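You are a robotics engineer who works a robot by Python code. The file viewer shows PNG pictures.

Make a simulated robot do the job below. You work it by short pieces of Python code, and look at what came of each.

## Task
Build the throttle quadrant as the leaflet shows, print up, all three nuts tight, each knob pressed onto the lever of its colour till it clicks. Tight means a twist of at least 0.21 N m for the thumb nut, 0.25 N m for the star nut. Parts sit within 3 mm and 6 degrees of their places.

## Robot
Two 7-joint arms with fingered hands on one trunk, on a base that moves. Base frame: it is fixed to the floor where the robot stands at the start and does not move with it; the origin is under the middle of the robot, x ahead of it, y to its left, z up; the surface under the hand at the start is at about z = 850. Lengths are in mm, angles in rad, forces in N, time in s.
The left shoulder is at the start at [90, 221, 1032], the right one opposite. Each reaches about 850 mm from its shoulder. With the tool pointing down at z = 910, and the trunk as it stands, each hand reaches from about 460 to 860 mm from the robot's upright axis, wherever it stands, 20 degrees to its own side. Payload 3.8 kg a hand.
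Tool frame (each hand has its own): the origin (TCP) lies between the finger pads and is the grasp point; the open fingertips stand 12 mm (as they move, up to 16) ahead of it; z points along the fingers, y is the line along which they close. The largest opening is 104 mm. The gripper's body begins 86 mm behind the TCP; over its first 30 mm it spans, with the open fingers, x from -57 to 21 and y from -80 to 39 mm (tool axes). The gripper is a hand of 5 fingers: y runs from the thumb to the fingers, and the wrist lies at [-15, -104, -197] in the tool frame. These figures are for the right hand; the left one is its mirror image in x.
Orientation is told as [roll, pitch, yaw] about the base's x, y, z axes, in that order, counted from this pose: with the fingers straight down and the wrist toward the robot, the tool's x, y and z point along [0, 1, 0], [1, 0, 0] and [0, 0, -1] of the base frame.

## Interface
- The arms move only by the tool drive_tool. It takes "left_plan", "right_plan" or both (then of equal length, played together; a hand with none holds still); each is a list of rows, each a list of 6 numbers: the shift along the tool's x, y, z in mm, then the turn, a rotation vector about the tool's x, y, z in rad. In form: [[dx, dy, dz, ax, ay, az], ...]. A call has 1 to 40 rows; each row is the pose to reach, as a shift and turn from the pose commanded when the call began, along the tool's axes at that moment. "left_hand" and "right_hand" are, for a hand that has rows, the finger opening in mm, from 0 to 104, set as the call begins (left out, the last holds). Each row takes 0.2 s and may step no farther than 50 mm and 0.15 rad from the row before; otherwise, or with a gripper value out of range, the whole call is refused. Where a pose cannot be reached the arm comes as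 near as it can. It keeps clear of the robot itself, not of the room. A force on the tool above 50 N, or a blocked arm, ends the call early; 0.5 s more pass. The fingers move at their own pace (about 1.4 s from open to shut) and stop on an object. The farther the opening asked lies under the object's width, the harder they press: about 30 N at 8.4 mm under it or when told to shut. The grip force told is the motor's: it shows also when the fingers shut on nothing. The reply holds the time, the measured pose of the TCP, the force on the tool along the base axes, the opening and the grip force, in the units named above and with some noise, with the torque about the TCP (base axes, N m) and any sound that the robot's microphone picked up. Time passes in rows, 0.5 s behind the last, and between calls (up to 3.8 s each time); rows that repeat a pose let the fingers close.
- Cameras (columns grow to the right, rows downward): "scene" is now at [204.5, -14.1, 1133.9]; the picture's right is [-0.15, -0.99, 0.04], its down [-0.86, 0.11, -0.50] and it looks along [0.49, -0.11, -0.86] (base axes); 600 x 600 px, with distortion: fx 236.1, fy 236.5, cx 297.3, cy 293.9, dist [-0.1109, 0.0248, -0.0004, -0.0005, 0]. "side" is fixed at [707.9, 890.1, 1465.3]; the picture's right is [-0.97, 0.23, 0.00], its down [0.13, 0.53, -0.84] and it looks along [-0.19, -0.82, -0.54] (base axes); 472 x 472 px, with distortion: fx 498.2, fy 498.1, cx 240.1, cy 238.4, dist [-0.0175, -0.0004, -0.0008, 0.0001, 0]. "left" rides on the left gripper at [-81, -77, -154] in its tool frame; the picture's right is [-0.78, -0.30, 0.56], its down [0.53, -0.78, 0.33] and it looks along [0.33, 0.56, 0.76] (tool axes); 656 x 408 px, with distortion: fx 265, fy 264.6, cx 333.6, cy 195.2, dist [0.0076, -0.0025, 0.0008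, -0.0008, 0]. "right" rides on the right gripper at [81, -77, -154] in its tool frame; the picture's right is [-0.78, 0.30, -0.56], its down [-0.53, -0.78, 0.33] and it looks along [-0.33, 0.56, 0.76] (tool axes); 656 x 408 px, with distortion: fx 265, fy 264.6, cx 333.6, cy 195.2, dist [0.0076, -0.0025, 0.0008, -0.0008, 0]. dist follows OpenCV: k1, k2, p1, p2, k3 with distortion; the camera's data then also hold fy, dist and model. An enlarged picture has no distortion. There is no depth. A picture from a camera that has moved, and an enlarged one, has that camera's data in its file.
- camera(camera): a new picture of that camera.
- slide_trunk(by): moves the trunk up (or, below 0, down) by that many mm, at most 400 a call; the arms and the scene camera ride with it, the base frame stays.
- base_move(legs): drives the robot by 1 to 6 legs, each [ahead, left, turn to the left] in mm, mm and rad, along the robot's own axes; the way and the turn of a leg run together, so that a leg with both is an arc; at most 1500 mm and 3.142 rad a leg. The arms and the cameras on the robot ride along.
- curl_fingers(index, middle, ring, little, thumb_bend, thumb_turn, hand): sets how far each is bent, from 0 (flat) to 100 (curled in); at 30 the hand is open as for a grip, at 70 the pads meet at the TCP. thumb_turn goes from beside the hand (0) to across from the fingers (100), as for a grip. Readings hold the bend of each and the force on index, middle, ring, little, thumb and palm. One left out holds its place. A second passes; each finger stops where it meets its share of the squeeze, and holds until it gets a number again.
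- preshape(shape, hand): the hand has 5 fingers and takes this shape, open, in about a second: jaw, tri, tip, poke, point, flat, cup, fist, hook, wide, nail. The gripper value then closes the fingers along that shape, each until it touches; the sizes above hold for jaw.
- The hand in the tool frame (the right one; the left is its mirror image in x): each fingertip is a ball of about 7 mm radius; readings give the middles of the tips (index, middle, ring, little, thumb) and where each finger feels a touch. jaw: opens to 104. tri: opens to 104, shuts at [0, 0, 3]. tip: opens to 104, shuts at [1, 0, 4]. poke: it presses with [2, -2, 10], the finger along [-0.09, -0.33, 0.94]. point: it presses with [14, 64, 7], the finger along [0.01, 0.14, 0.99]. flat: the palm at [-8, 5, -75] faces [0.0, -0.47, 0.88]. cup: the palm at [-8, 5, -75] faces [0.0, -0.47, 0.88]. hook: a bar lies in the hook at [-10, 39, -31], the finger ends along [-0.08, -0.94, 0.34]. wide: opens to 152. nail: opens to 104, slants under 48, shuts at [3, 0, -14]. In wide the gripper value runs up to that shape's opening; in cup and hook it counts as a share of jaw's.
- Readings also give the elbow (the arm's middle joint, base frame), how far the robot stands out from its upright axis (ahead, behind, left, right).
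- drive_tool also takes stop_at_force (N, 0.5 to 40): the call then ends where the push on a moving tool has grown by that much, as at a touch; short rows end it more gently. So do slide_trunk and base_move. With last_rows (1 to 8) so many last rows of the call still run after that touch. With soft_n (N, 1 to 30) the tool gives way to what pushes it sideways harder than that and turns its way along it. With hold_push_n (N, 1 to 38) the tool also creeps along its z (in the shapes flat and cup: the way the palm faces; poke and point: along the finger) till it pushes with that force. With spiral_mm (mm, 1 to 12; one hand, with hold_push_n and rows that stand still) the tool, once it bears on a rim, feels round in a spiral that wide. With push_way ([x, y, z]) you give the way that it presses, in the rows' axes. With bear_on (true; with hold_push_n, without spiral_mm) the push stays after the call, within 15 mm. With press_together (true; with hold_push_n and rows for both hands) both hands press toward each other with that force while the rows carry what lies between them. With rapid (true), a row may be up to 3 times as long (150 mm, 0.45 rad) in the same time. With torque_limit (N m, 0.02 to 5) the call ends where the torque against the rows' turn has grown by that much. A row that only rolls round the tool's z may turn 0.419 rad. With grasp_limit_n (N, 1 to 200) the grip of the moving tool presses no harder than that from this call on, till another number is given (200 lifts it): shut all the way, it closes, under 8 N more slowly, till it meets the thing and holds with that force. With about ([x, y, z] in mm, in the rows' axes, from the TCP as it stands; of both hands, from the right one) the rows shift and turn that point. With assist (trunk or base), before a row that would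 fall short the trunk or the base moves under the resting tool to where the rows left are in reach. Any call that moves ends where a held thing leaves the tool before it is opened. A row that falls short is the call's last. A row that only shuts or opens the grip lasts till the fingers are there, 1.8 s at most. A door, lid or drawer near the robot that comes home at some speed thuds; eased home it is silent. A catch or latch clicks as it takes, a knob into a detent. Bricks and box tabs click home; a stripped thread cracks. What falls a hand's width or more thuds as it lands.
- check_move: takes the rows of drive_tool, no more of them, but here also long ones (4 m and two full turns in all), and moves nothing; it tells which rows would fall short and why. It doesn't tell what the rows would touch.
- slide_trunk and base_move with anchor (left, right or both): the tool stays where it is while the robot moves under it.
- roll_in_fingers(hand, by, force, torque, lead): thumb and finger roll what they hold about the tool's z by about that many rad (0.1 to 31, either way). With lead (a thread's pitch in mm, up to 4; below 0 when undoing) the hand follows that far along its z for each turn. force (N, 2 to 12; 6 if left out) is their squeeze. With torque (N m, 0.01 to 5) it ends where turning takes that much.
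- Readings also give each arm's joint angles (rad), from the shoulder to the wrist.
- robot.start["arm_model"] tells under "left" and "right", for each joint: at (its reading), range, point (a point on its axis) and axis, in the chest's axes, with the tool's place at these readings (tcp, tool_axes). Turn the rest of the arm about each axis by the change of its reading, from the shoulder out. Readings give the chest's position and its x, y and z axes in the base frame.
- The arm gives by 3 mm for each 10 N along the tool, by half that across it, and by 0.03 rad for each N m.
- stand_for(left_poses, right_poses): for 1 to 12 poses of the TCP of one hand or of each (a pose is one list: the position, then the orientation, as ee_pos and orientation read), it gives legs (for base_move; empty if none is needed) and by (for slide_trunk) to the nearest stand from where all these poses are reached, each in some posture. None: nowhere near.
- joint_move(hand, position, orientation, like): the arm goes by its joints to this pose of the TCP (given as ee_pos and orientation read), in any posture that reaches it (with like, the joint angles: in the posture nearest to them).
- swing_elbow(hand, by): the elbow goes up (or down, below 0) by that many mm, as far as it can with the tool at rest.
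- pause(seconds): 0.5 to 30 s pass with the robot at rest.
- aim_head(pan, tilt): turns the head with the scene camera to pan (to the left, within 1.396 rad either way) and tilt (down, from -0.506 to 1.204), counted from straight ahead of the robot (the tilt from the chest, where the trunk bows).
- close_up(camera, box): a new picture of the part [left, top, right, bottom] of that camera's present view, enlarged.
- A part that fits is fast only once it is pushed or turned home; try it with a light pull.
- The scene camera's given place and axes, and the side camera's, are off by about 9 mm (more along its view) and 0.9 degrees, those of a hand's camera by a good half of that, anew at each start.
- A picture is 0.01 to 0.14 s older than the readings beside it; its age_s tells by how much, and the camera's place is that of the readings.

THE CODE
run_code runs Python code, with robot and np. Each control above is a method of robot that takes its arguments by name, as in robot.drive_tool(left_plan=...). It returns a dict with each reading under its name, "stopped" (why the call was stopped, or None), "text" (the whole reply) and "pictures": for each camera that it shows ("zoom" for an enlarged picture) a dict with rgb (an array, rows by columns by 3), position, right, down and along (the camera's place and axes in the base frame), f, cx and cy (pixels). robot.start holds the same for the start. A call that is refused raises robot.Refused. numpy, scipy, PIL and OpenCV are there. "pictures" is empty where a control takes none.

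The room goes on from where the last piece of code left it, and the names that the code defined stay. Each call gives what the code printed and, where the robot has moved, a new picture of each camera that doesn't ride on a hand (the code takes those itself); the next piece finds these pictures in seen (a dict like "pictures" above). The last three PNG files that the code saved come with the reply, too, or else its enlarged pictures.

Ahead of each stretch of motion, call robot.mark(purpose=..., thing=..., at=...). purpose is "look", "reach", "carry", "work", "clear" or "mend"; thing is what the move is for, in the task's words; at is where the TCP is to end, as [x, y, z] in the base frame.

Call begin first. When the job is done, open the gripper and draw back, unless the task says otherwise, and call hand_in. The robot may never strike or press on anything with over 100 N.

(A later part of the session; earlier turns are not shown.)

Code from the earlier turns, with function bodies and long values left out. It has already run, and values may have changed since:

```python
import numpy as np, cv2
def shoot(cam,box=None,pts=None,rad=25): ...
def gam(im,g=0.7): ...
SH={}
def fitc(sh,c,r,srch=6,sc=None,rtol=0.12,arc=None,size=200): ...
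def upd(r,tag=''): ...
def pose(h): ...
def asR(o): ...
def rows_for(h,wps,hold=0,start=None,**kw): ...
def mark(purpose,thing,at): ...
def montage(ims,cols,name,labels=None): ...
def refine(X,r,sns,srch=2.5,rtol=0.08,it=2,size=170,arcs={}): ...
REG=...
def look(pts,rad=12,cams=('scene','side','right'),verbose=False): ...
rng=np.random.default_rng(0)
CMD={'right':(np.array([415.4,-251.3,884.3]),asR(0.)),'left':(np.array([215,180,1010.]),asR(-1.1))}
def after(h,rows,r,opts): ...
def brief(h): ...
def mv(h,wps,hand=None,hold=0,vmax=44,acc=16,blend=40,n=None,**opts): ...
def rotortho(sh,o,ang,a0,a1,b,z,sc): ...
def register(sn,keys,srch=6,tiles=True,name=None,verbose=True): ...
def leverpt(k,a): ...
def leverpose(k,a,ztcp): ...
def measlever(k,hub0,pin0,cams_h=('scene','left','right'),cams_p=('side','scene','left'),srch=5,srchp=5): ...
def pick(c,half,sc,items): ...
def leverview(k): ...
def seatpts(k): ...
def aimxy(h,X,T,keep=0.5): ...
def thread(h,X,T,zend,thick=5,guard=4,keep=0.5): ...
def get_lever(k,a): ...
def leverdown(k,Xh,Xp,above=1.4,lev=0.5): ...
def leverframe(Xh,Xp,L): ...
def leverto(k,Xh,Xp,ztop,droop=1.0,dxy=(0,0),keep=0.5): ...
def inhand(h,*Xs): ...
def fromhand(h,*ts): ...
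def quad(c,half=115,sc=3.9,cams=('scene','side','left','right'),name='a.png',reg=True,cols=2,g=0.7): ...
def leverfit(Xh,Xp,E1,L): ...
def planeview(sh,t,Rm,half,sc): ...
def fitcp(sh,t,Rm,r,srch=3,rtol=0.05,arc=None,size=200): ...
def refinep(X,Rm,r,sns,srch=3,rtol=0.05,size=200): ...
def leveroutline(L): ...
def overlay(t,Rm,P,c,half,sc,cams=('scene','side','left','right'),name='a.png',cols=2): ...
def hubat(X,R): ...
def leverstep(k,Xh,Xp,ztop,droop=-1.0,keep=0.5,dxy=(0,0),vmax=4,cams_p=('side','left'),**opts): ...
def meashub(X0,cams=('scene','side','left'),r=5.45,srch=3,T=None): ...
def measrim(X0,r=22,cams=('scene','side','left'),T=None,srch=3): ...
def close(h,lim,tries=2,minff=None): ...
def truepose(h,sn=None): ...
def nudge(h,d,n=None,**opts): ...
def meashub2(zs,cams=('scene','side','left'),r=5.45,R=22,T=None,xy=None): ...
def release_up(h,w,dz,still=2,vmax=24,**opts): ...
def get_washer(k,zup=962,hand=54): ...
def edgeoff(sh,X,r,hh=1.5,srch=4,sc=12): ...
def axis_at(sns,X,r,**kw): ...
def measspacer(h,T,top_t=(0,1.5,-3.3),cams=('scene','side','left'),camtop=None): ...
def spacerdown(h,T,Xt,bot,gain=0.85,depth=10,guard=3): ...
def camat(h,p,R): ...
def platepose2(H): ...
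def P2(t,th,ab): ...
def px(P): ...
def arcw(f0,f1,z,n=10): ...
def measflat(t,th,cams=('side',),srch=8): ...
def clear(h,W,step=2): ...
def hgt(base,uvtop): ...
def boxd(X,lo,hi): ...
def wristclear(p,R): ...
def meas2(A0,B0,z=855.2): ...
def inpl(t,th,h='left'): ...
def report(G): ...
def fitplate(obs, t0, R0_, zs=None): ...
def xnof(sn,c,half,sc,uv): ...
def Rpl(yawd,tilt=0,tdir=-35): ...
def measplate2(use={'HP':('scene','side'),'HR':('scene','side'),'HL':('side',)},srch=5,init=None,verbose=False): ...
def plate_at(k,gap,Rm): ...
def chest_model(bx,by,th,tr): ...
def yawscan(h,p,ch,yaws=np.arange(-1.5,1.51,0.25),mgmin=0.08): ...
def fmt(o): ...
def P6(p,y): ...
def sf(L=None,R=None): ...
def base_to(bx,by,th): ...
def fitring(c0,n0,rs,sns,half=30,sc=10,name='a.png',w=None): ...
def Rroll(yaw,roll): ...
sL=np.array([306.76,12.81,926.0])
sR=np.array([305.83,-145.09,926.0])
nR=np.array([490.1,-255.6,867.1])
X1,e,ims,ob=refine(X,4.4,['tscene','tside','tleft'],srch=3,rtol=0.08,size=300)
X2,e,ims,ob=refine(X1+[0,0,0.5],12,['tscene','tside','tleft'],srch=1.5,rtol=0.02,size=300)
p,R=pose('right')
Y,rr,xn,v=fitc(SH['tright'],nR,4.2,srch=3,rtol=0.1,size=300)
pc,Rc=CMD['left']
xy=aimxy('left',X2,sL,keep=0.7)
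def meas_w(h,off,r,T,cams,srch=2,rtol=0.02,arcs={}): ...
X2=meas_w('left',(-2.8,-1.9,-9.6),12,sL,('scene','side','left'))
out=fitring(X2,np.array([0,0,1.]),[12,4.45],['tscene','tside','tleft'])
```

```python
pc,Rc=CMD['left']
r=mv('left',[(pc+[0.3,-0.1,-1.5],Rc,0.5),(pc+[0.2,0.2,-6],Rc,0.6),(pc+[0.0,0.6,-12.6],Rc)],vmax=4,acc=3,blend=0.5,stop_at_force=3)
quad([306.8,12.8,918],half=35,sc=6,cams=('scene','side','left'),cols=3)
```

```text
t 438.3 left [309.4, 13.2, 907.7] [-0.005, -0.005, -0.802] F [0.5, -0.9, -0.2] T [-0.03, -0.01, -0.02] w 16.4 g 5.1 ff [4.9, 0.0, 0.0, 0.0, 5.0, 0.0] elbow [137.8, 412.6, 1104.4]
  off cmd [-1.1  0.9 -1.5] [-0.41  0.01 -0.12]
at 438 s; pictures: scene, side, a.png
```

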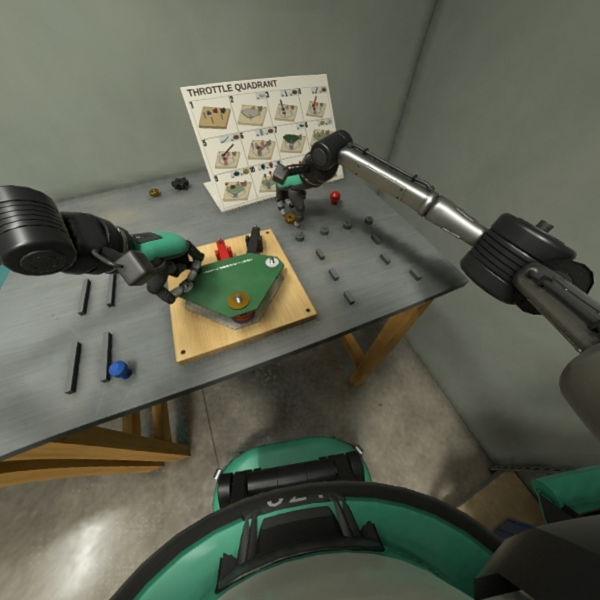

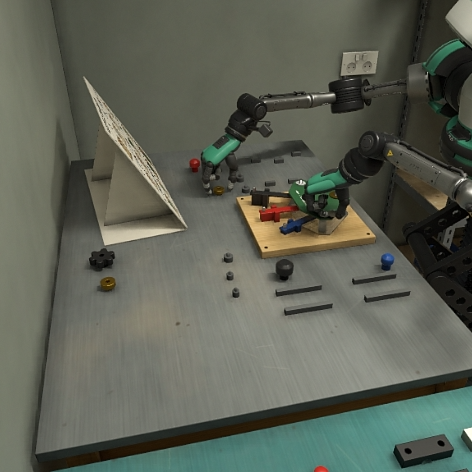

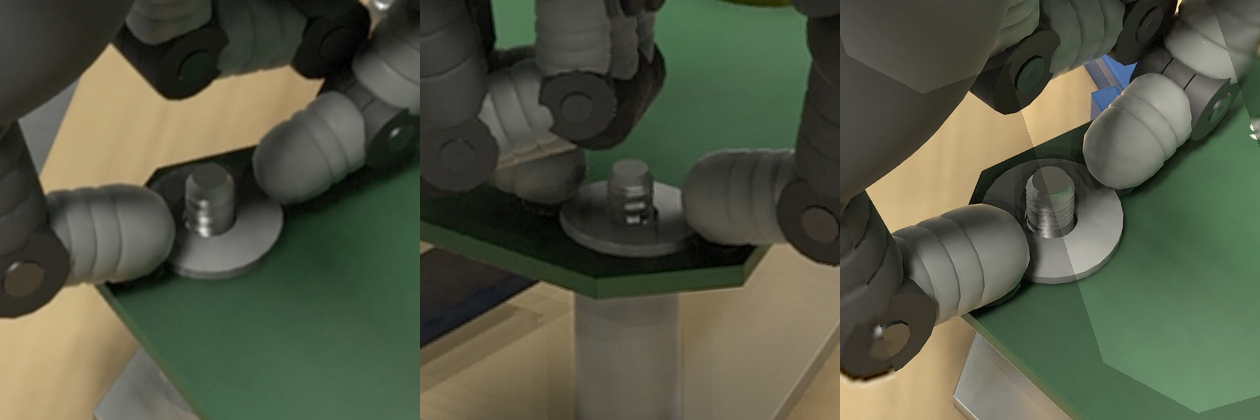

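```python
pc,Rc=CMD['left']
mark('clear','white washer',[370,170,975])
W=[(pc+[0,0,35],Rc,0.6),(np.array([370,170,975.]),asR(-0.6))]
rows=[[0.]*6]*2+rows_for('left',W,start=CMD['left'],vmax=40,acc=12,blend=15)
r=upd(robot.drive_tool(left_plan=rows,left_hand=30)); brief('left'); after('left',rows,r,{})
z=robot.close_up(camera='scene',box=[205,150,295,215])['pictures']['zoom']['rgb']
from PIL import Image
Image.fromarray(z).save('a.png'); print(z.shape)
import os; print([f for f in os.listdir('.') if f.endswith('.png')])
```

```text
t 441.8 left [370.0, 173.0, 974.3] [-0.006, -0.001, -0.6] F [0.3, 0.9, 0.4] T [-0.05, 0.01, 0.02] w 29.6 g 0.0 ff [0.1, 0.0, 0.1, 0.1, 0.0, 0.0] elbow [48.3, 461.9, 1120.2]
  off cmd [ 0.   3.  -0.7] [-0.32  0.15 -0.  ]
(600, 600, 3)
['a.png', 'c.png', 'scene.png', 'z0.png', 'z1.png', 'z2.png', 'side.png', 'b.png']
at 442 s; pictures: scene, side, a.png
```

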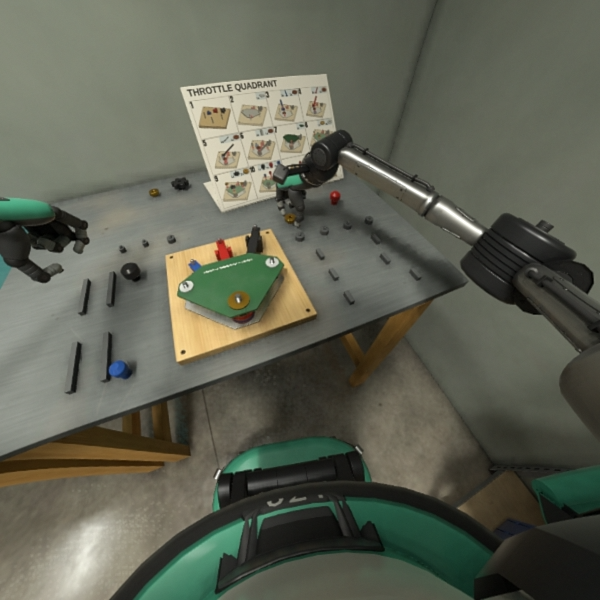

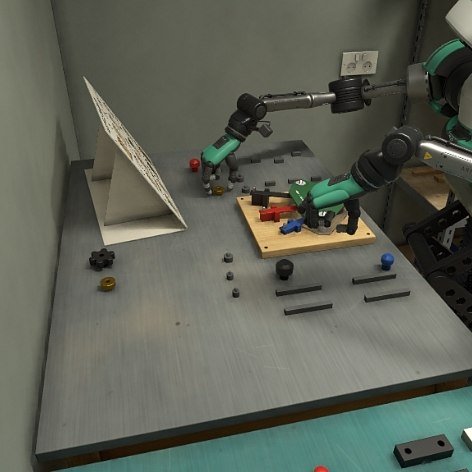

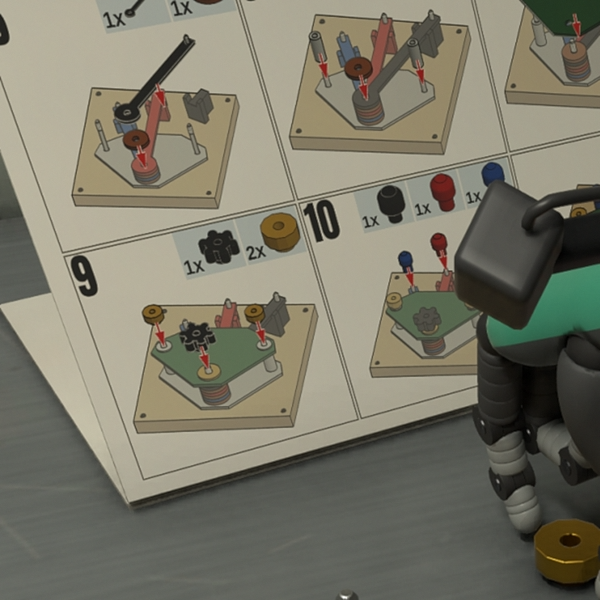

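```python
mark('reach','thumb nut',np.r_[nR[:2],866])
r=close('right',9)
pc,Rc=CMD['right']
RRr=asR(0.4)
tcpR=np.r_[sR[:2],946.5]
WR=[(pc+[0,0,45],Rc,0.6),(np.r_[420,-230,962],asR(0.33)),(np.r_[tcpR[:2],965],RRr),(tcpR,RRr,0.6)]
clear('right',WR,2)
p,R=pose('right')
look([nR],35,('right','side'))
Y,e,ims,ob=refine(nR,4.3,['tright','tside'],srch=2,rtol=0.1,size=300); print('nut',Y,e,'in tool',R.T@(Y-p))
montage(ims+[gam(SH['tright'].facing(nR,37.5,4)[0]),gam(SH['tside'].facing(nR,37.5,4)[0])],4,'a.png')
```

```text
t 443.5 right [490.5, -255.3, 866.5] [0.002, 0.002, 0.267] F [0.07, -0.06, -0.05] T [0.0, 0.01, 0.03] w 23.7 g 9.3 ff [8.9, 0.0, 0.0, 0.1, 9.0, 0.1] elbow [84.1, -407.8, 1035.6]
  off cmd [ 0.4  0.3 -1. ] [0.08 0.14 0.4 ]
   tips [[1.0, 18.1, 4.1], [-8.3, -2.9, -52.0], [-24.6, -6.6, -58.9], [-36.0, -7.2, -65.2], [-0.2, -19.7, 3.1]] touch [[0.0, 13.5, 4.0], None, None, None, [0.0, -14.8, 3.9]]
0 tcp [ 490. -256.  875.] wrist [ 393. -297. 1072.] cam [ 395. -197. 1029.] err 0.0 mg 0.84 elbow [  85. -410. 1039.]
2 tcp [ 479. -251.  920.] wrist [ 383. -294. 1117.] cam [ 383. -194. 1074.] err 0.0 mg 0.85 elbow [  84. -419. 1055.]
4 tcp [ 415. -224.  958.] wrist [ 321. -272. 1155.] cam [ 315. -172. 1112.] err 0.0 mg 0.74 elbow [  60. -450. 1063.]
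6 tcp [ 347. -175.  964.] wrist [ 255. -227. 1161.] cam [ 245. -128. 1118.] err 0.0 mg 0.59 elbow [  46. -463. 1064.]
8 tcp [ 306. -145.  954.] wrist [ 216. -199. 1151.] cam [ 203. -100. 1108.] err 0.0 mg 0.44 elbow [  43. -466. 1063.]
9 tcp [ 306. -145.  946.] wrist [ 216. -199. 1144.] cam [ 203. -100. 1100.] err 0.0 mg 0.44 elbow [  41. -467. 1062.]
[ 1.48  0.7  -1.21  2.08  1.07 -1.32  0.68]
nut [ 488.82 -255.58  867.41] [0.33 0.33] in tool [ 0.17 -1.7  -0.91]
at 443 s; pictures: scene, side, a.png
```

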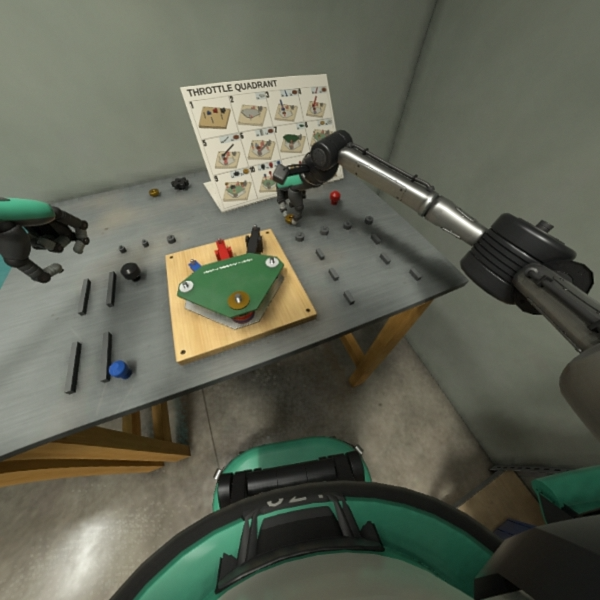

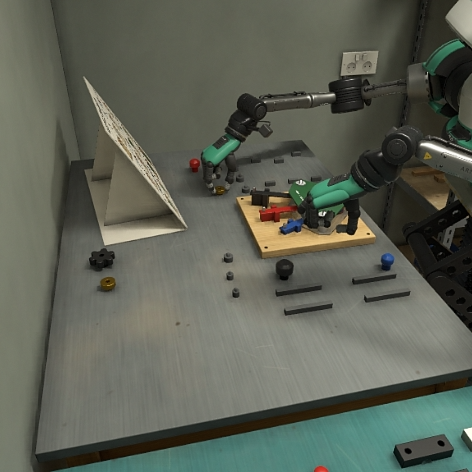

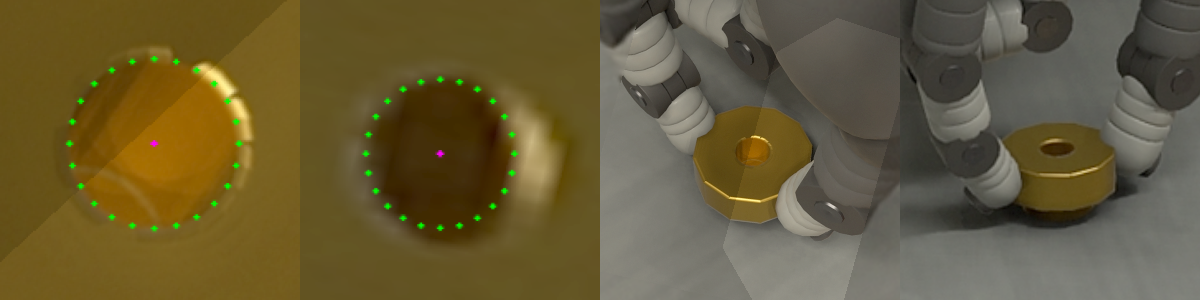

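```python
mark('carry','thumb nut',tcpR)
tcpR=np.r_[sR[:2]-(RRr@np.array([0.2,-1.0,0]))[:2],946.0]
WR=[(pc+[0,0,45],Rc,0.6),(np.r_[420,-230,962],asR(0.33)),(np.r_[tcpR[:2],965],RRr),(tcpR,RRr,0.6)]
mv('right',WR,vmax=36,acc=12)
REG['scene']=['FL','NL','NR','studP','studL']; REG['right']=['FL','NL','NR','studP','studL']
p,R=pose('right'); X=p+R@np.array([0.2,-1,-0.7])
look([X,X-[0,0,15]],32,('scene','side','right'),verbose=True)
X1,e,ims,ob=refine(X,4.3,['tscene','tside','tright'],srch=3,rtol=0.1,size=300)
print('hole',X1,e,X1-sR, R.T@(X1-p))
montage(ims+[gam(SH['t'+c].facing(X-[0,0,8],30,5)[0]) for c in('scene','side','right')],3,'a.png')
```

```text
t 446.4 right [306.7, -144.0, 946.3] [0.007, 0.0, 0.402] F [0.4, -0.6, -0.5] T [-0.02, 0.02, 0.02] w 22.3 g 9.1 ff [8.6, 0.0, 0.0, 0.0, 8.7, 0.0] elbow [40.8, -465.4, 1049.6]
  off cmd [-0.1  0.9  0.3] [0.37 0.16 0.11]
tscene err [ 0.52  0.5  -0.18] [-0.   -0.01 -0.  ] {'FL': (0.6, 0.0), 'NL': (0.7, 0.0), 'NR': (0.7, 0.0), 'studP': (0.7, 0.1), 'studL': (0.7, 0.0)}
tright err [-0.    1.11 -1.06] [0.05 0.06 0.06] {'FL': (0.3, 0.1), 'studP': (1.1, 0.1), 'studL': (0.5, 0.1)}
hole [ 304.89 -145.64  946.45] [0.29 0.09 0.27] [-0.94 -0.55 20.45] [-0.81 -2.31 -0.16]
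at 446 s; pictures: scene, side, a.png
```

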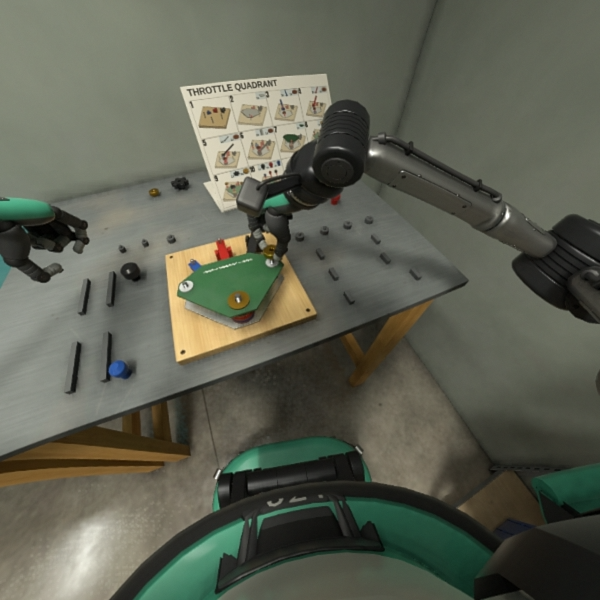

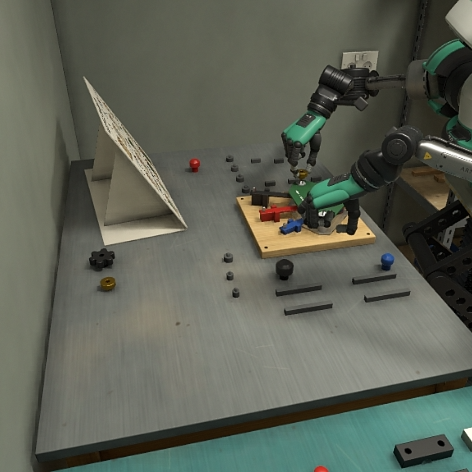

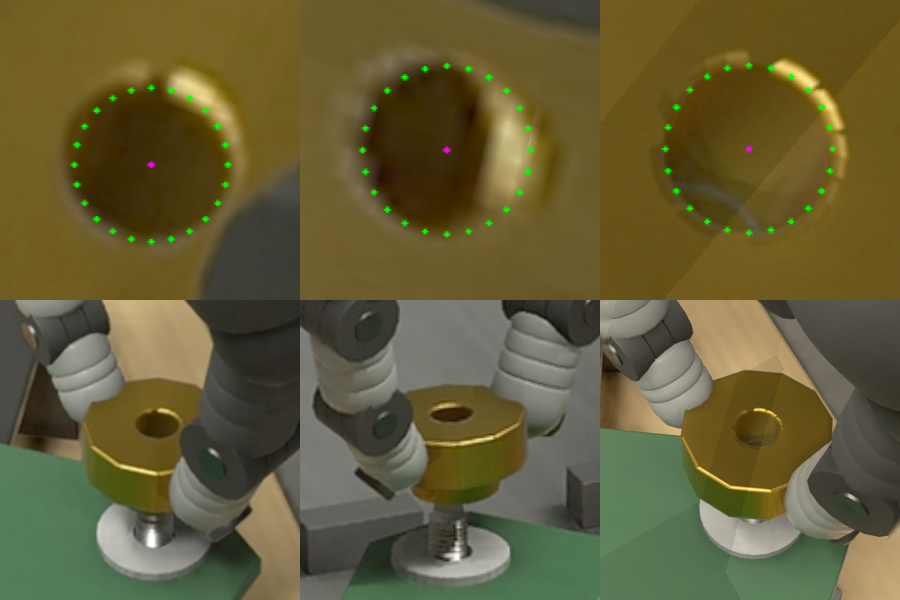

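```python
from scipy.optimize import minimize
def poly_pts(Rv,nside,ph,m=6):
    a=ph+np.arange(nside+1)*2*np.pi/nside; V=Rv*np.c_[np.cos(a),np.sin(a)]
    P=[];T=[]
    for i in range(nside):
        for t in np.linspace(0.15,0.85,m): P.append(V[i]*(1-t)+V[i+1]*t); T.append((V[i+1]-V[i])/np.linalg.norm(V[i+1]-V[i]))
    return np.array(P),np.array(T)
def circ_pts(r,m=48):
    a=np.arange(m)*2*np.pi/m; return r*np.c_[np.cos(a),np.sin(a)],np.c_[-np.sin(a),np.cos(a)]
def fitmodel(c0,n0,model,sns,half=26,sc=12,name='a.png',ph0=0.,nph=1,period=np.pi/6,tries=6,fixn=False):
    # model(ph)-> list of (P2,T2,z,side) ; side: 0 all, 1 only near half, -1 only far half
    V=[]
    for sn in sns:
        im,topx,_=SH[sn].facing(c0-[0,0,6],half,sc); f=cv2.GaussianBlur(np.log(im.astype(np.float32)+12),(0,0),2.0)
        V.append((im,topx,cv2.Sobel(f,cv2.CV_32F,1,0)/8,cv2.Sobel(f,cv2.CV_32F,0,1)/8,SH[sn].pose()[0]))
    def frame(v):
        n=np.r_[v[3:5]/20,1.] if not fixn else np.array(n0,float); n=n/np.linalg.norm(n); e1=np.cross([0,1,0],n); e1/=np.linalg.norm(e1); return np.c_[e1,np.cross(n,e1),n]
    def curves(v,o):
        A=frame(v); d=(A.T@(o-v[:3]))[:2]; d/=np.linalg.norm(d); Ps=[];Ts=[]
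        for P,T,z,side in model(v[5]/15):
            k=np.ones(len(P),bool) if side==0 else (side*(P@d)/np.linalg.norm(P,axis=1)>0.05)
            Ps.append(np.c_[P[k],np.full(k.sum(),z)]); Ts.append(np.c_[T[k],np.zeros(k.sum())])
        return v[:3]+np.vstack(Ps)@A.T,np.vstack(Ts)@A.T
    def cost(v):
        s=0
        for im,topx,gx,gy,o in V:
            P,T=curves(v,o); u=np.array(topx(P),np.float32); t=np.array(topx(P+0.2*T),np.float32)-u; t/=np.linalg.norm(t,axis=1,keepdims=True)
            GX=cv2.remap(gx,u[None,:,0],u[None,:,1],cv2.INTER_LINEAR)[0]; GY=cv2.remap(gy,u[None,:,0],u[None,:,1],cv2.INTER_LINEAR)[0]
            s+=np.sqrt(np.linalg.norm(GX*t[:,1:2]-GY*t[:,0:1],axis=1)+0.002).mean()
        return -s
    best=None
    for j in range(nph):
      for k in range(tries):
        v0=np.r_[c0,20*np.array(n0[:2])/n0[2],15*(ph0+j*period/nph)]+(rng.normal(0,0.6,6) if k else 0)
        o=minimize(cost,v0,method='Nelder-Mead',options=dict(initial_simplex=np.vstack([v0,v0+0.7*np.eye(6)]),xatol=0.02,fatol=1e-5,maxiter=500))
        if best is None or o.fun<best.fun: best=o
    v=best.x; ims=[]
    for im,topx,_,_,o in V:
        im=gam(im).copy()
        for u in topx(curves(v,o)[0][::2]): cv2.circle(im,(int(u[0]*16),int(u[1]*16)),18,(0,255,0),-1,cv2.LINE_AA,4)
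        ims.append(im)
    montage(ims,len(ims),name); n=frame(v)[:,2]
    print('top',v[:3].round(2),'n',n.round(3),'tilt %.1f dir %.0f'%(np.degrees(np.arccos(n[2])),np.degrees(np.arctan2(n[1],n[0]))),'ph %.1f'%np.degrees(v[5]/15),'cost %.3f'%best.fun); return v[:3],n,v[5]/15
def nutmodel(ph):
    return [poly_pts(14.8,12,ph)+(-0.2,0),circ_pts(4.3,24)+(-0.3,0),poly_pts(14.8,12,ph)+(-10.9,1)]
c,n,ph=fitmodel(X1,[0,0,1],nutmodel,['tscene','tside','tright'],nph=3,tries=3)
print('bottom',c-16*n,c-16*n-sR)
```

```text
top [ 305.14 -145.55  946.84] n [ 0.02 -0.04  1.  ] tilt 2.7 dir -59 ph 13.6 cost -0.908
bottom [ 304.75 -144.91  930.85] [-1.08  0.18  4.85]
at 446 s; pictures: a.png
```

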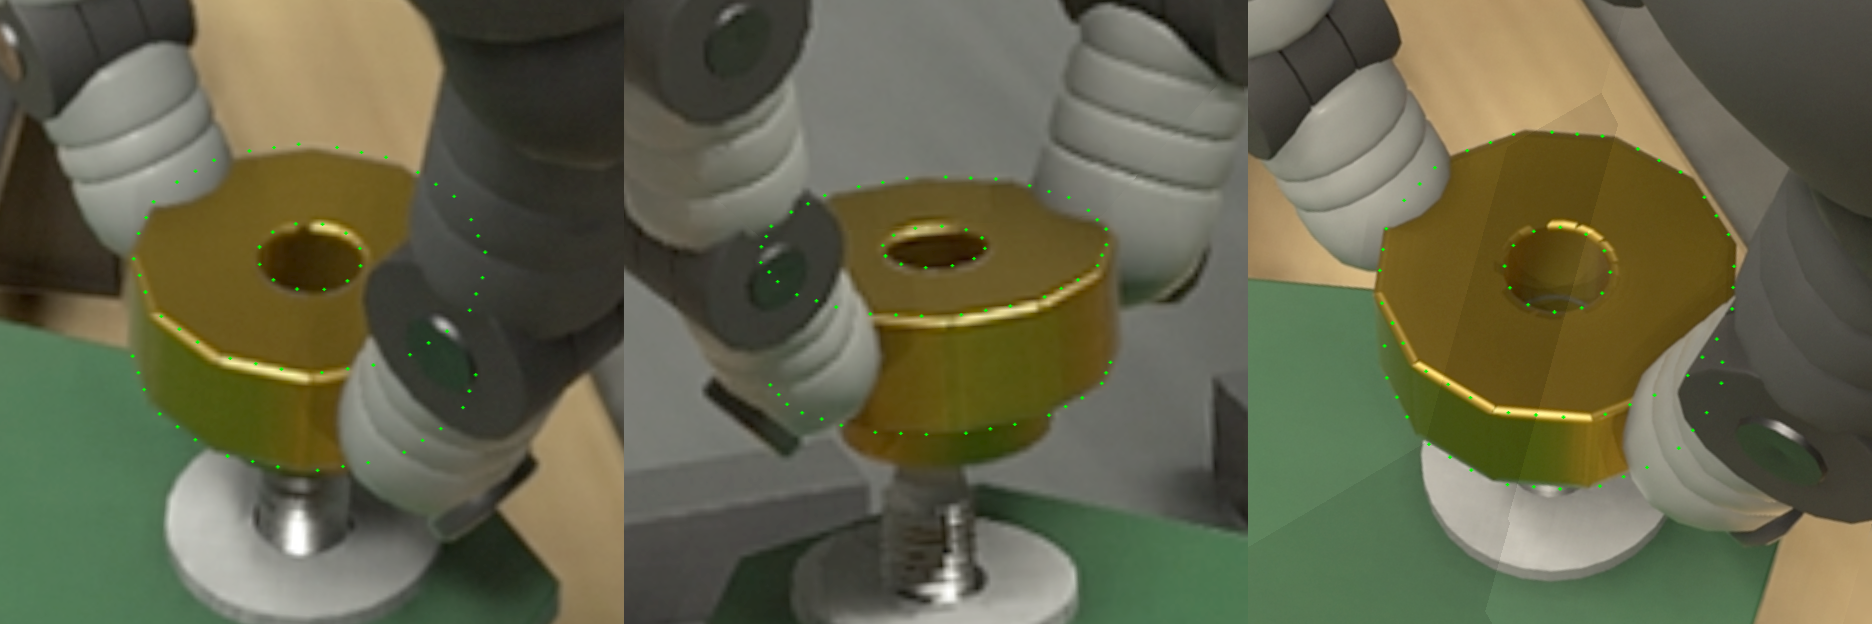

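```python
pc,Rc=CMD['right']
d=np.array([0.9,0.1,0])
r=mv('right',[(pc+d+[0,0,-2.5],Rc,0.6),(pc+d+[0,0,-10],Rc)],vmax=2.0,acc=2,blend=0.5,stop_at_force=3)
def meas_nut(h,T,cams,off=(-0.5,-2,-0.5),model=None,ph=0,H=16,nph=3,X=None,half=26,period=np.pi/6,sc=12,tries=2):
    p,R=pose(h)
    if X is None: X=p+R@np.array(off,float)
    look([X,X-[0,0,15]],half+6,cams)
    c,n,ph=fitmodel(X,[0,0,1],model or nutmodel,['t'+c for c in cams],ph0=ph,nph=nph,tries=tries,half=half,period=period,sc=sc)
    print('bottom off',(c-H*n-T).round(2),'top in tool',(R.T@(c-p)).round(2)); return c,n,ph
c,n,ph=meas_nut('right',sR,('scene','side','right'),ph=ph,nph=1,tries=4)
```

```text
t 448.2 right [306.9, -145.0, 936.8] [0.007, -0.002, 0.402] F [0.1, 1.2, 0.0] T [0.02, -0.02, 0.02] w 22.4 g 9.3 ff [8.7, 0.1, 0.1, 0.0, 9.0, 0.0] elbow [40.9, -462.6, 1043.7]
  off cmd [-0.8 -0.2  0.8] [0.41 0.05 0.11]
top [ 306.21 -145.46  936.9 ] n [ 0.01 -0.03  1.  ] tilt 1.7 dir -76 ph 13.0 cost -0.953
bottom off [ 0.27  0.07 -5.09] top in tool [-0.15 -0.82 -0.1 ]
at 448 s; pictures: scene, side, a.png
```

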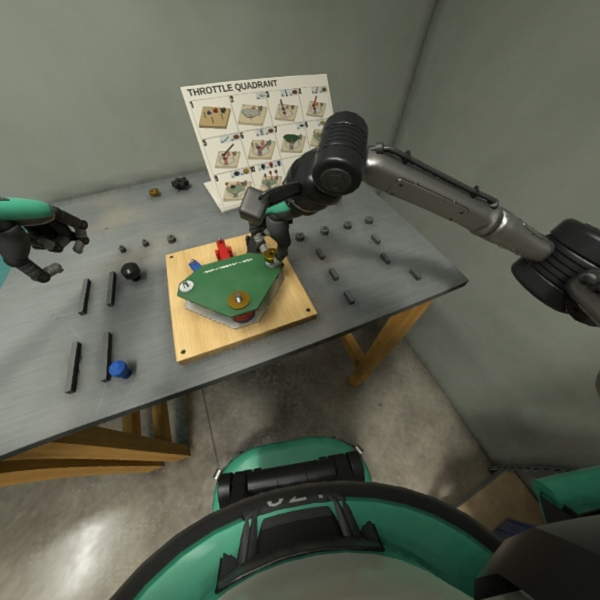

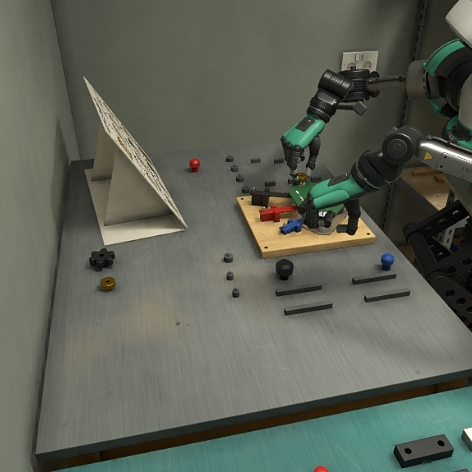

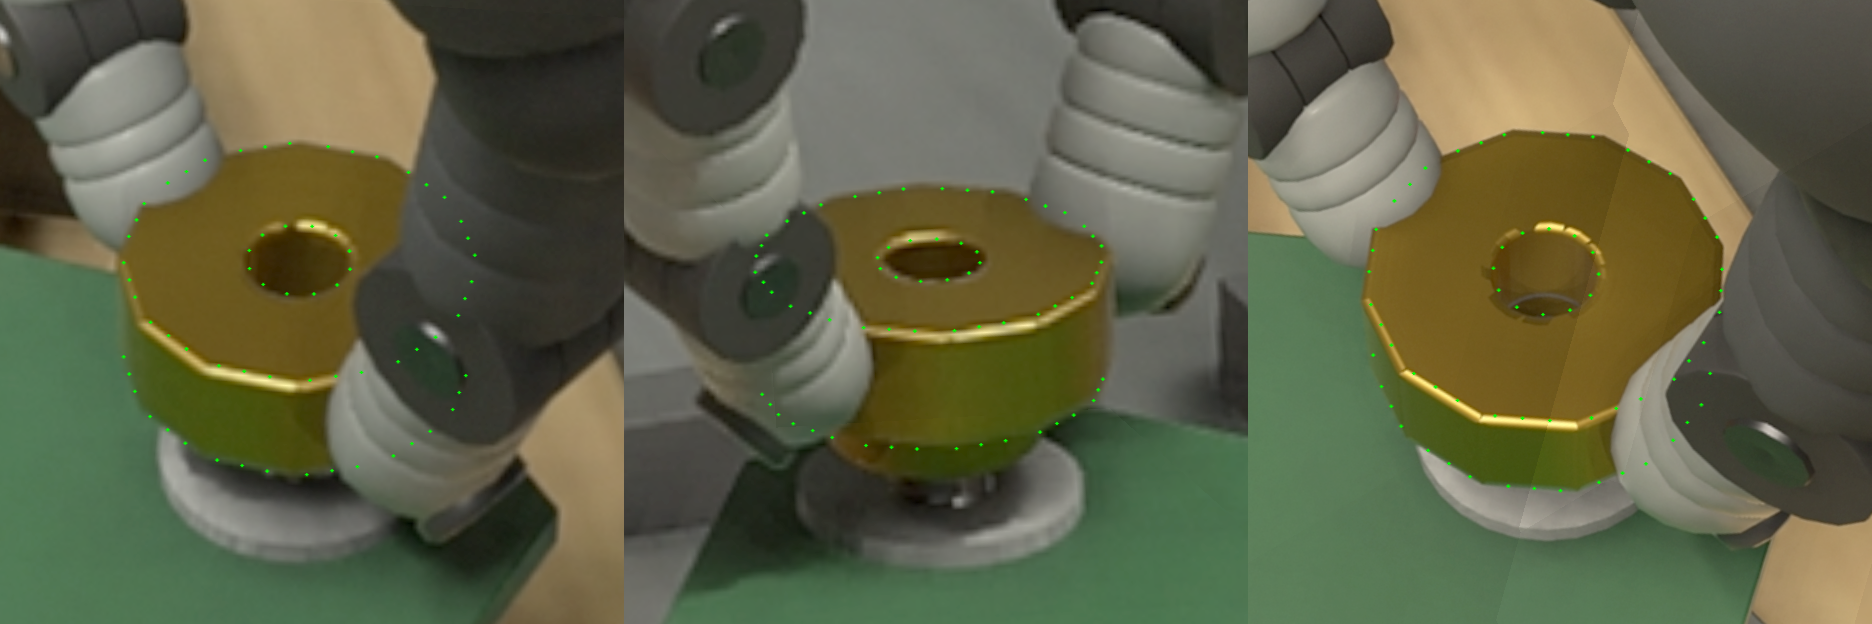

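```python
mark('work','thumb nut',[306.5,-145,932])
rows=[[0.]*6]*3+[[0,0,0,0,0,0.2*i] for i in range(1,8)]
print(robot.check_move(right_plan=rows)['text'].split('\n')[0])
r=upd(robot.drive_tool(right_plan=rows,hold_push_n=3,torque_limit=0.2)); brief('right'); CMD['right']=pose('right')
print(r['right_fingertips'])
c,n,ph=meas_nut('right',sR,('scene','side','right'),off=(0,-0.8,-0.3),nph=3,tries=2)
```

```text
every row is in reach
t 450.8 right [308.0, -145.4, 934.6] [0.001, 0.0, -1.002] F [2.8, 0.4, 1.9] T [-0.07, -0.03, 0.0] w 24.8 g 8.8 ff [9.9, 0.0, 0.0, 0.0, 8.4, 0.0] elbow [116.1, -369.8, 1112.7]
[[1.2, 18.2, 4.4], [-8.0, -2.3, -58.8], [-25.4, -3.9, -65.2], [-37.0, -5.7, -70.6], [-0.1, -20.1, 3.7]]
tright not registered
top [ 305.93 -145.3   936.82] n [ 0.01 -0.03  1.  ] tilt 1.6 dir -68 ph 25.3 cost -0.771
bottom off [-0.06  0.19 -5.17] top in tool [-1.69 -1.2  -2.23]
at 451 s; pictures: scene, side, a.png
```

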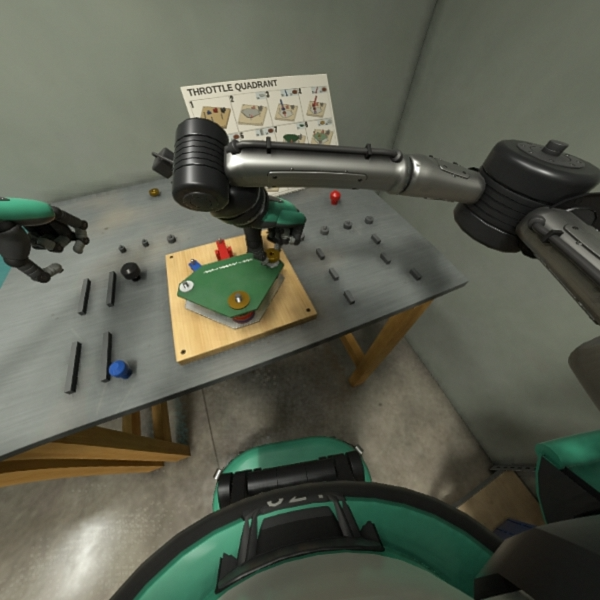

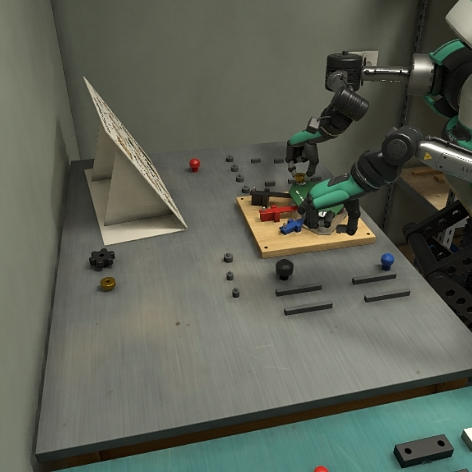

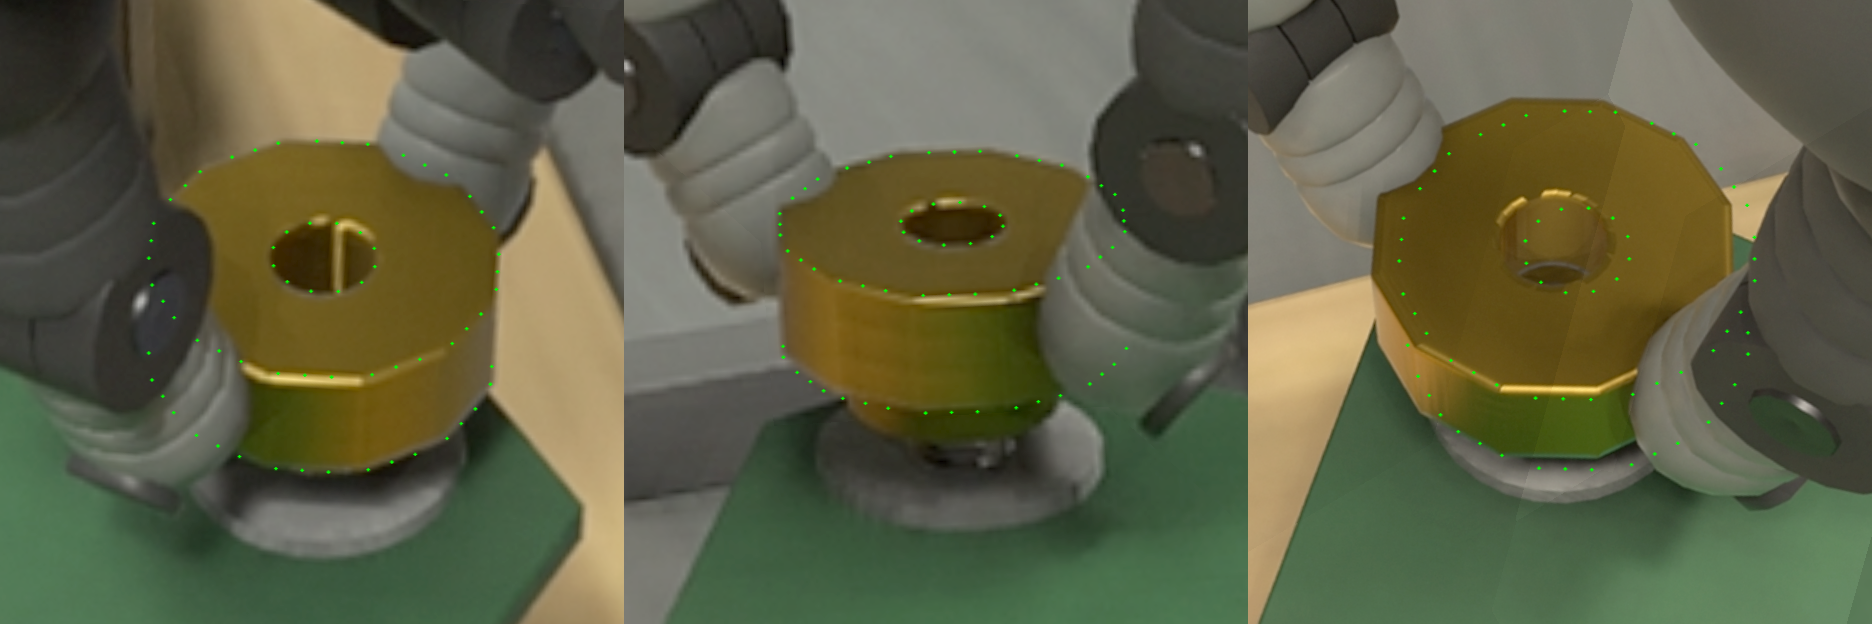

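```python
r=upd(robot.roll_in_fingers(hand='right',by=6.3,force=7,torque=0.3,lead=1.25)); brief('right'); CMD['right']=pose('right')
print(r['text'][:400]); print(r['right_fingertips'])
c,n,ph=meas_nut('right',sR,('scene','side'),X=c-[0,0,1],nph=3,tries=2)
```

```text
t 469.3 right [307.5, -145.3, 933.9] [0.001, 0.003, -1.0] F [0.1, -0.7, 0.1] T [-0.01, 0.0, -0.01] w 31.4 g 0.0 ff [0.0, 0.1, 0.1, 0.1, 0.0, 0.0] elbow [118.6, -374.3, 1121.9]
  > fingers rolled: 6.266
  > strokes: 9
t: 469.3
left_ee_pos: [369.9, 173.0, 974.0]
left_orientation: [-0.006, -0.001, -0.6]
left_ft_force: [-0.1, 0.3, 0.2]
left_wrist_torque: [-0.02, -0.01, -0.02]
left_gripper_width: 29.6
left_grip_force: 0.1
left_shape: nail
left_bend: [70.0, 93.0, 95.0, 96.0, 50.0, 100.0]
left_finger forces: [0.0, 0.0, 0.0, 0.0, 0.0, 0.0]
left_fingertips: [[-1.8, 22.2, -13.4], [9.2, -2.7, -46.5], [24.6, -6.8, -56.0],
[[7.0, 22.3, 4.3], [-8.2, -3.4, -51.6], [-24.0, -5.3, -59.0], [-37.0, -6.7, -65.3], [-6.4, -21.7, 2.5]]
top [ 305.96 -145.16  935.56] n [ 0.02 -0.02  1.  ] tilt 1.6 dir -55 ph 8.0 cost -0.670
bottom off [-0.12  0.28 -6.44] top in tool [-1.22 -0.95 -1.66]
at 469 s; pictures: scene, side, a.png
```

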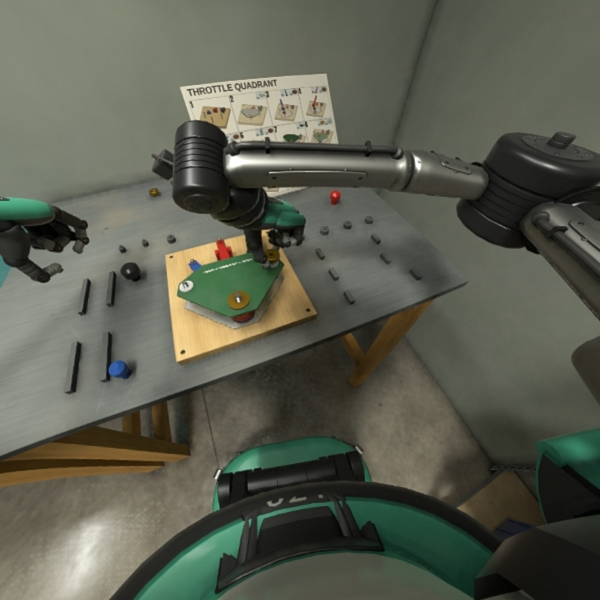

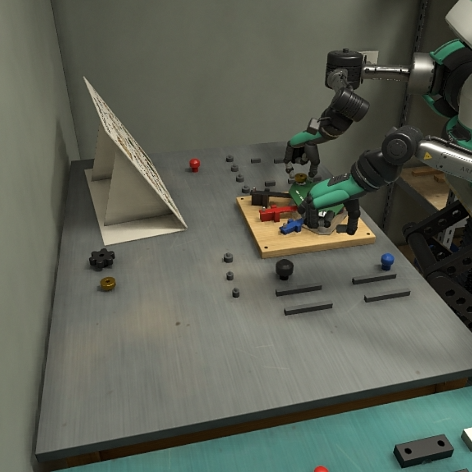

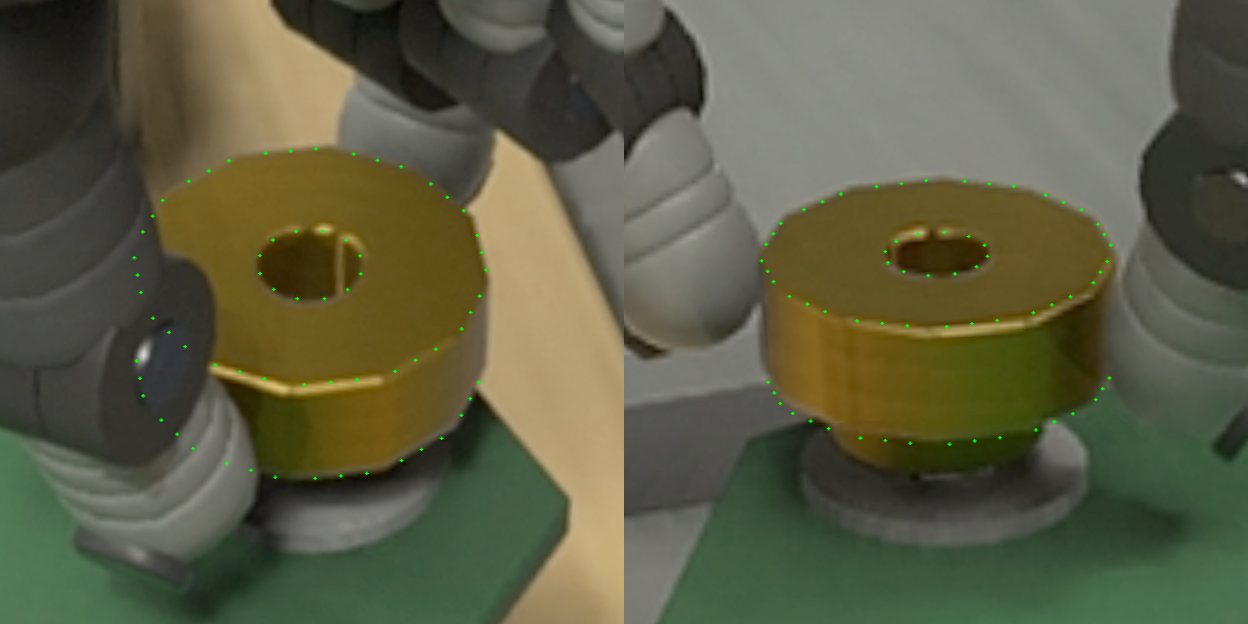

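```python
r=upd(robot.roll_in_fingers(hand='right',by=22,force=7,torque=0.3,lead=1.25)); brief('right'); CMD['right']=pose('right')
print(r['right_fingertips'])
c,n,ph=meas_nut('right',sR,('scene','side'),X=np.r_[sR[:2],932.3],nph=3,tries=2)
```

```text
t 594.7 right [299.0, -152.1, 930.9] [0.032, -0.014, 1.055] F [-0.39, 5.73, -0.07] T [0.03, -0.04, 0.02] w 56.4 g 0.1 ff [0.0, 0.0, 0.0, 0.0, 0.0, 0.0] elbow [26.6, -483.2, 1150.2]
  STOPPED: the twist at the wrist rose to the torque asked for
  > fingers rolled: 21.031
  > strokes: 31
  > stopped: the twist at the wrist rose to the torque asked for
[[0.2, 34.6, 4.1], [-8.4, -3.2, -47.6], [-24.9, -6.5, -56.2], [-36.8, -8.2, -62.3], [-0.3, -35.8, 2.6]]
top [ 305.98 -145.27  932.01] n [ 0.02 -0.01  1.  ] tilt 1.4 dir -27 ph 11.3 cost -0.618
bottom off [-0.21  0.   -9.99] top in tool [-2.67  9.4  -1.06]
at 595 s; pictures: scene, side, a.png
```

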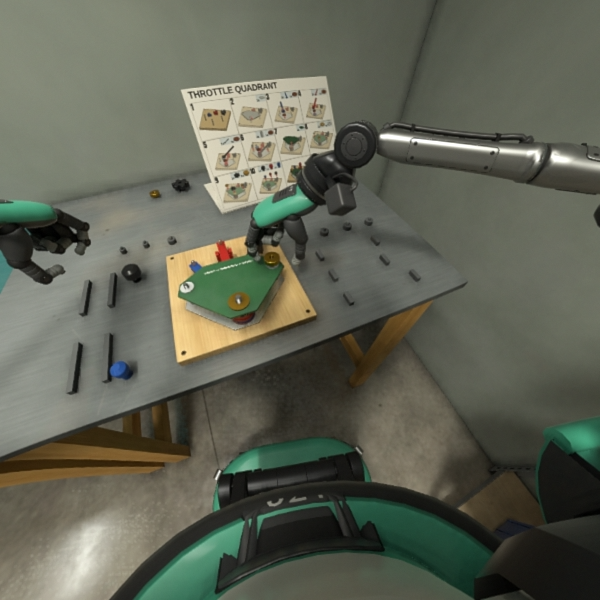

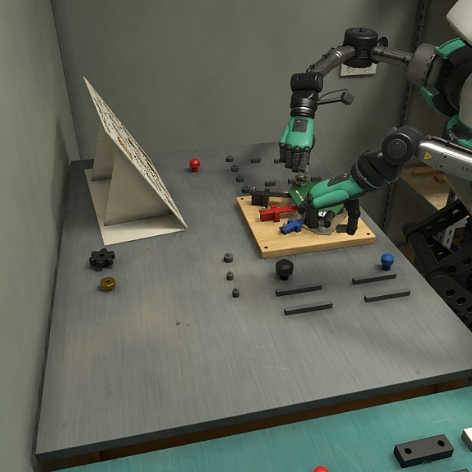

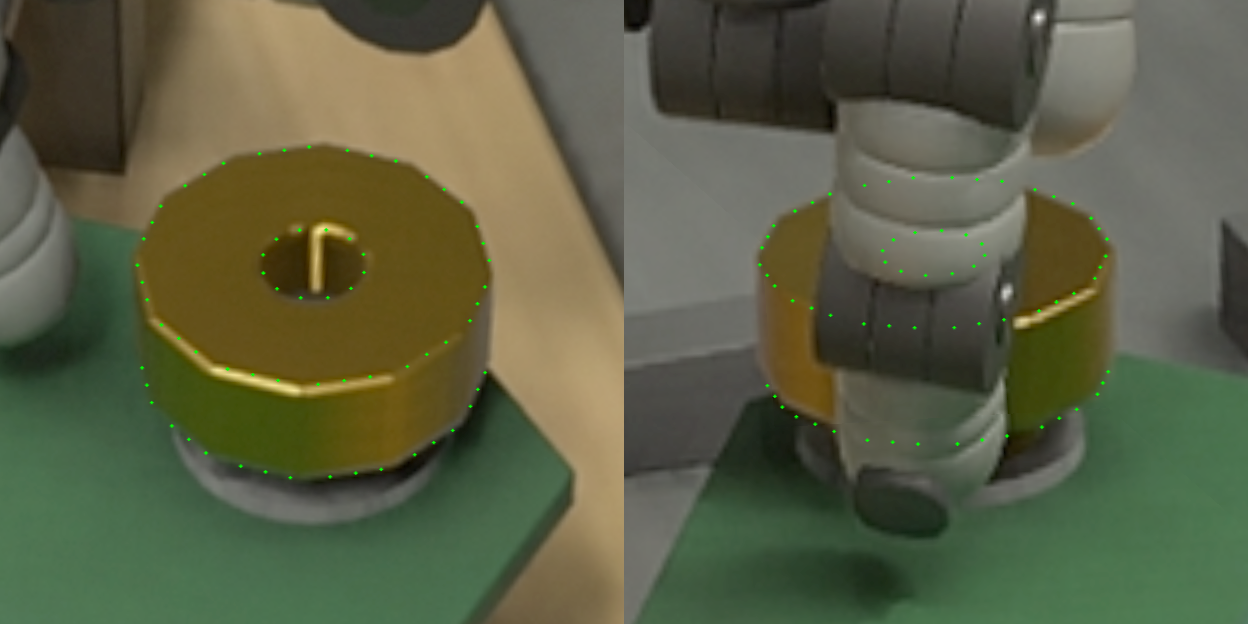

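```python
print(r['text'])
quad([300,-150,960],half=150,sc=2,cams=('scene','side'),reg=False)
```

```text
t: 594.7
left_ee_pos: [369.9, 173.2, 974.1]
left_orientation: [-0.006, -0.001, -0.6]
left_ft_force: [0.3, 0.2, -0.9]
left_mean force: [0.05, 0.13, -0.15]
left_wrist_torque: [-0.05, -0.02, -0.02]
left_gripper_width: 29.6
left_grip_force: 0.2
left_shape: nail
left_bend: [70.0, 93.0, 95.0, 96.0, 50.0, 100.0]
left_finger forces: [0.1, 0.1, 0.0, 0.0, 0.0, 0.0]
left_fingertips: [[-1.8, 22.2, -13.4], [9.2, -2.7, -46.5], [24.6, -6.8, -56.0], [35.9, -8.3, -62.9], [-2.3, -22.0, -15.2]]
left_joint angles: [1.644, 1.607, -1.311, 2.166, 1.525, -1.066, 0.237]
left_elbow: [45.5, 459.1, 1127.4]
right_ee_pos: [299.0, -152.1, 930.9]
right_orientation: [0.032, -0.014, 1.055]
right_ft_force: [0.2, 0.2, 0.0]
right_mean force: [-0.39, 5.73, -0.07]
right_wrist_torque: [0.03, -0.04, 0.02]
right_gripper_width: 56.4
right_grip_force: 0.1
right_shape: tip
right_bend: [48.0, 93.0, 95.0, 96.0, 48.0, 100.0]
right_finger forces: [0.0, 0.0, 0.0, 0.0, 0.0, 0.0]
right_fingertips: [[0.2, 34.6, 4.1], [-8.4, -3.2, -47.6], [-24.9, -6.5, -56.2], [-36.8, -8.2, -62.3], [-0.3, -35.8, 2.6]]
right_joint angles: [1.897, 0.775, -1.728, 1.88, 1.862, -0.857, -0.279]
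right_elbow: [26.6, -483.2, 1150.2]
trunk travel left (down, up): [-200.0, 256.0]
robot x, y, heading: [-149.6, -19.3, -0.241]
stands out: [540.0, 329.0, 580.0, 472.0]
chest position: [-134.0, -24.9, 1126.5]
chest axes: [[0.9559, -0.2378, -0.172], [0.2414, 0.9704, -0.0002], [0.167, -0.0413, 0.9851]]
head pan, tilt: [-0.154, 0.763]
fingers rolled: 21.031
strokes: 31
stopped: the twist at the wrist rose to the torque asked for
at 595 s; pictures: a.png
```

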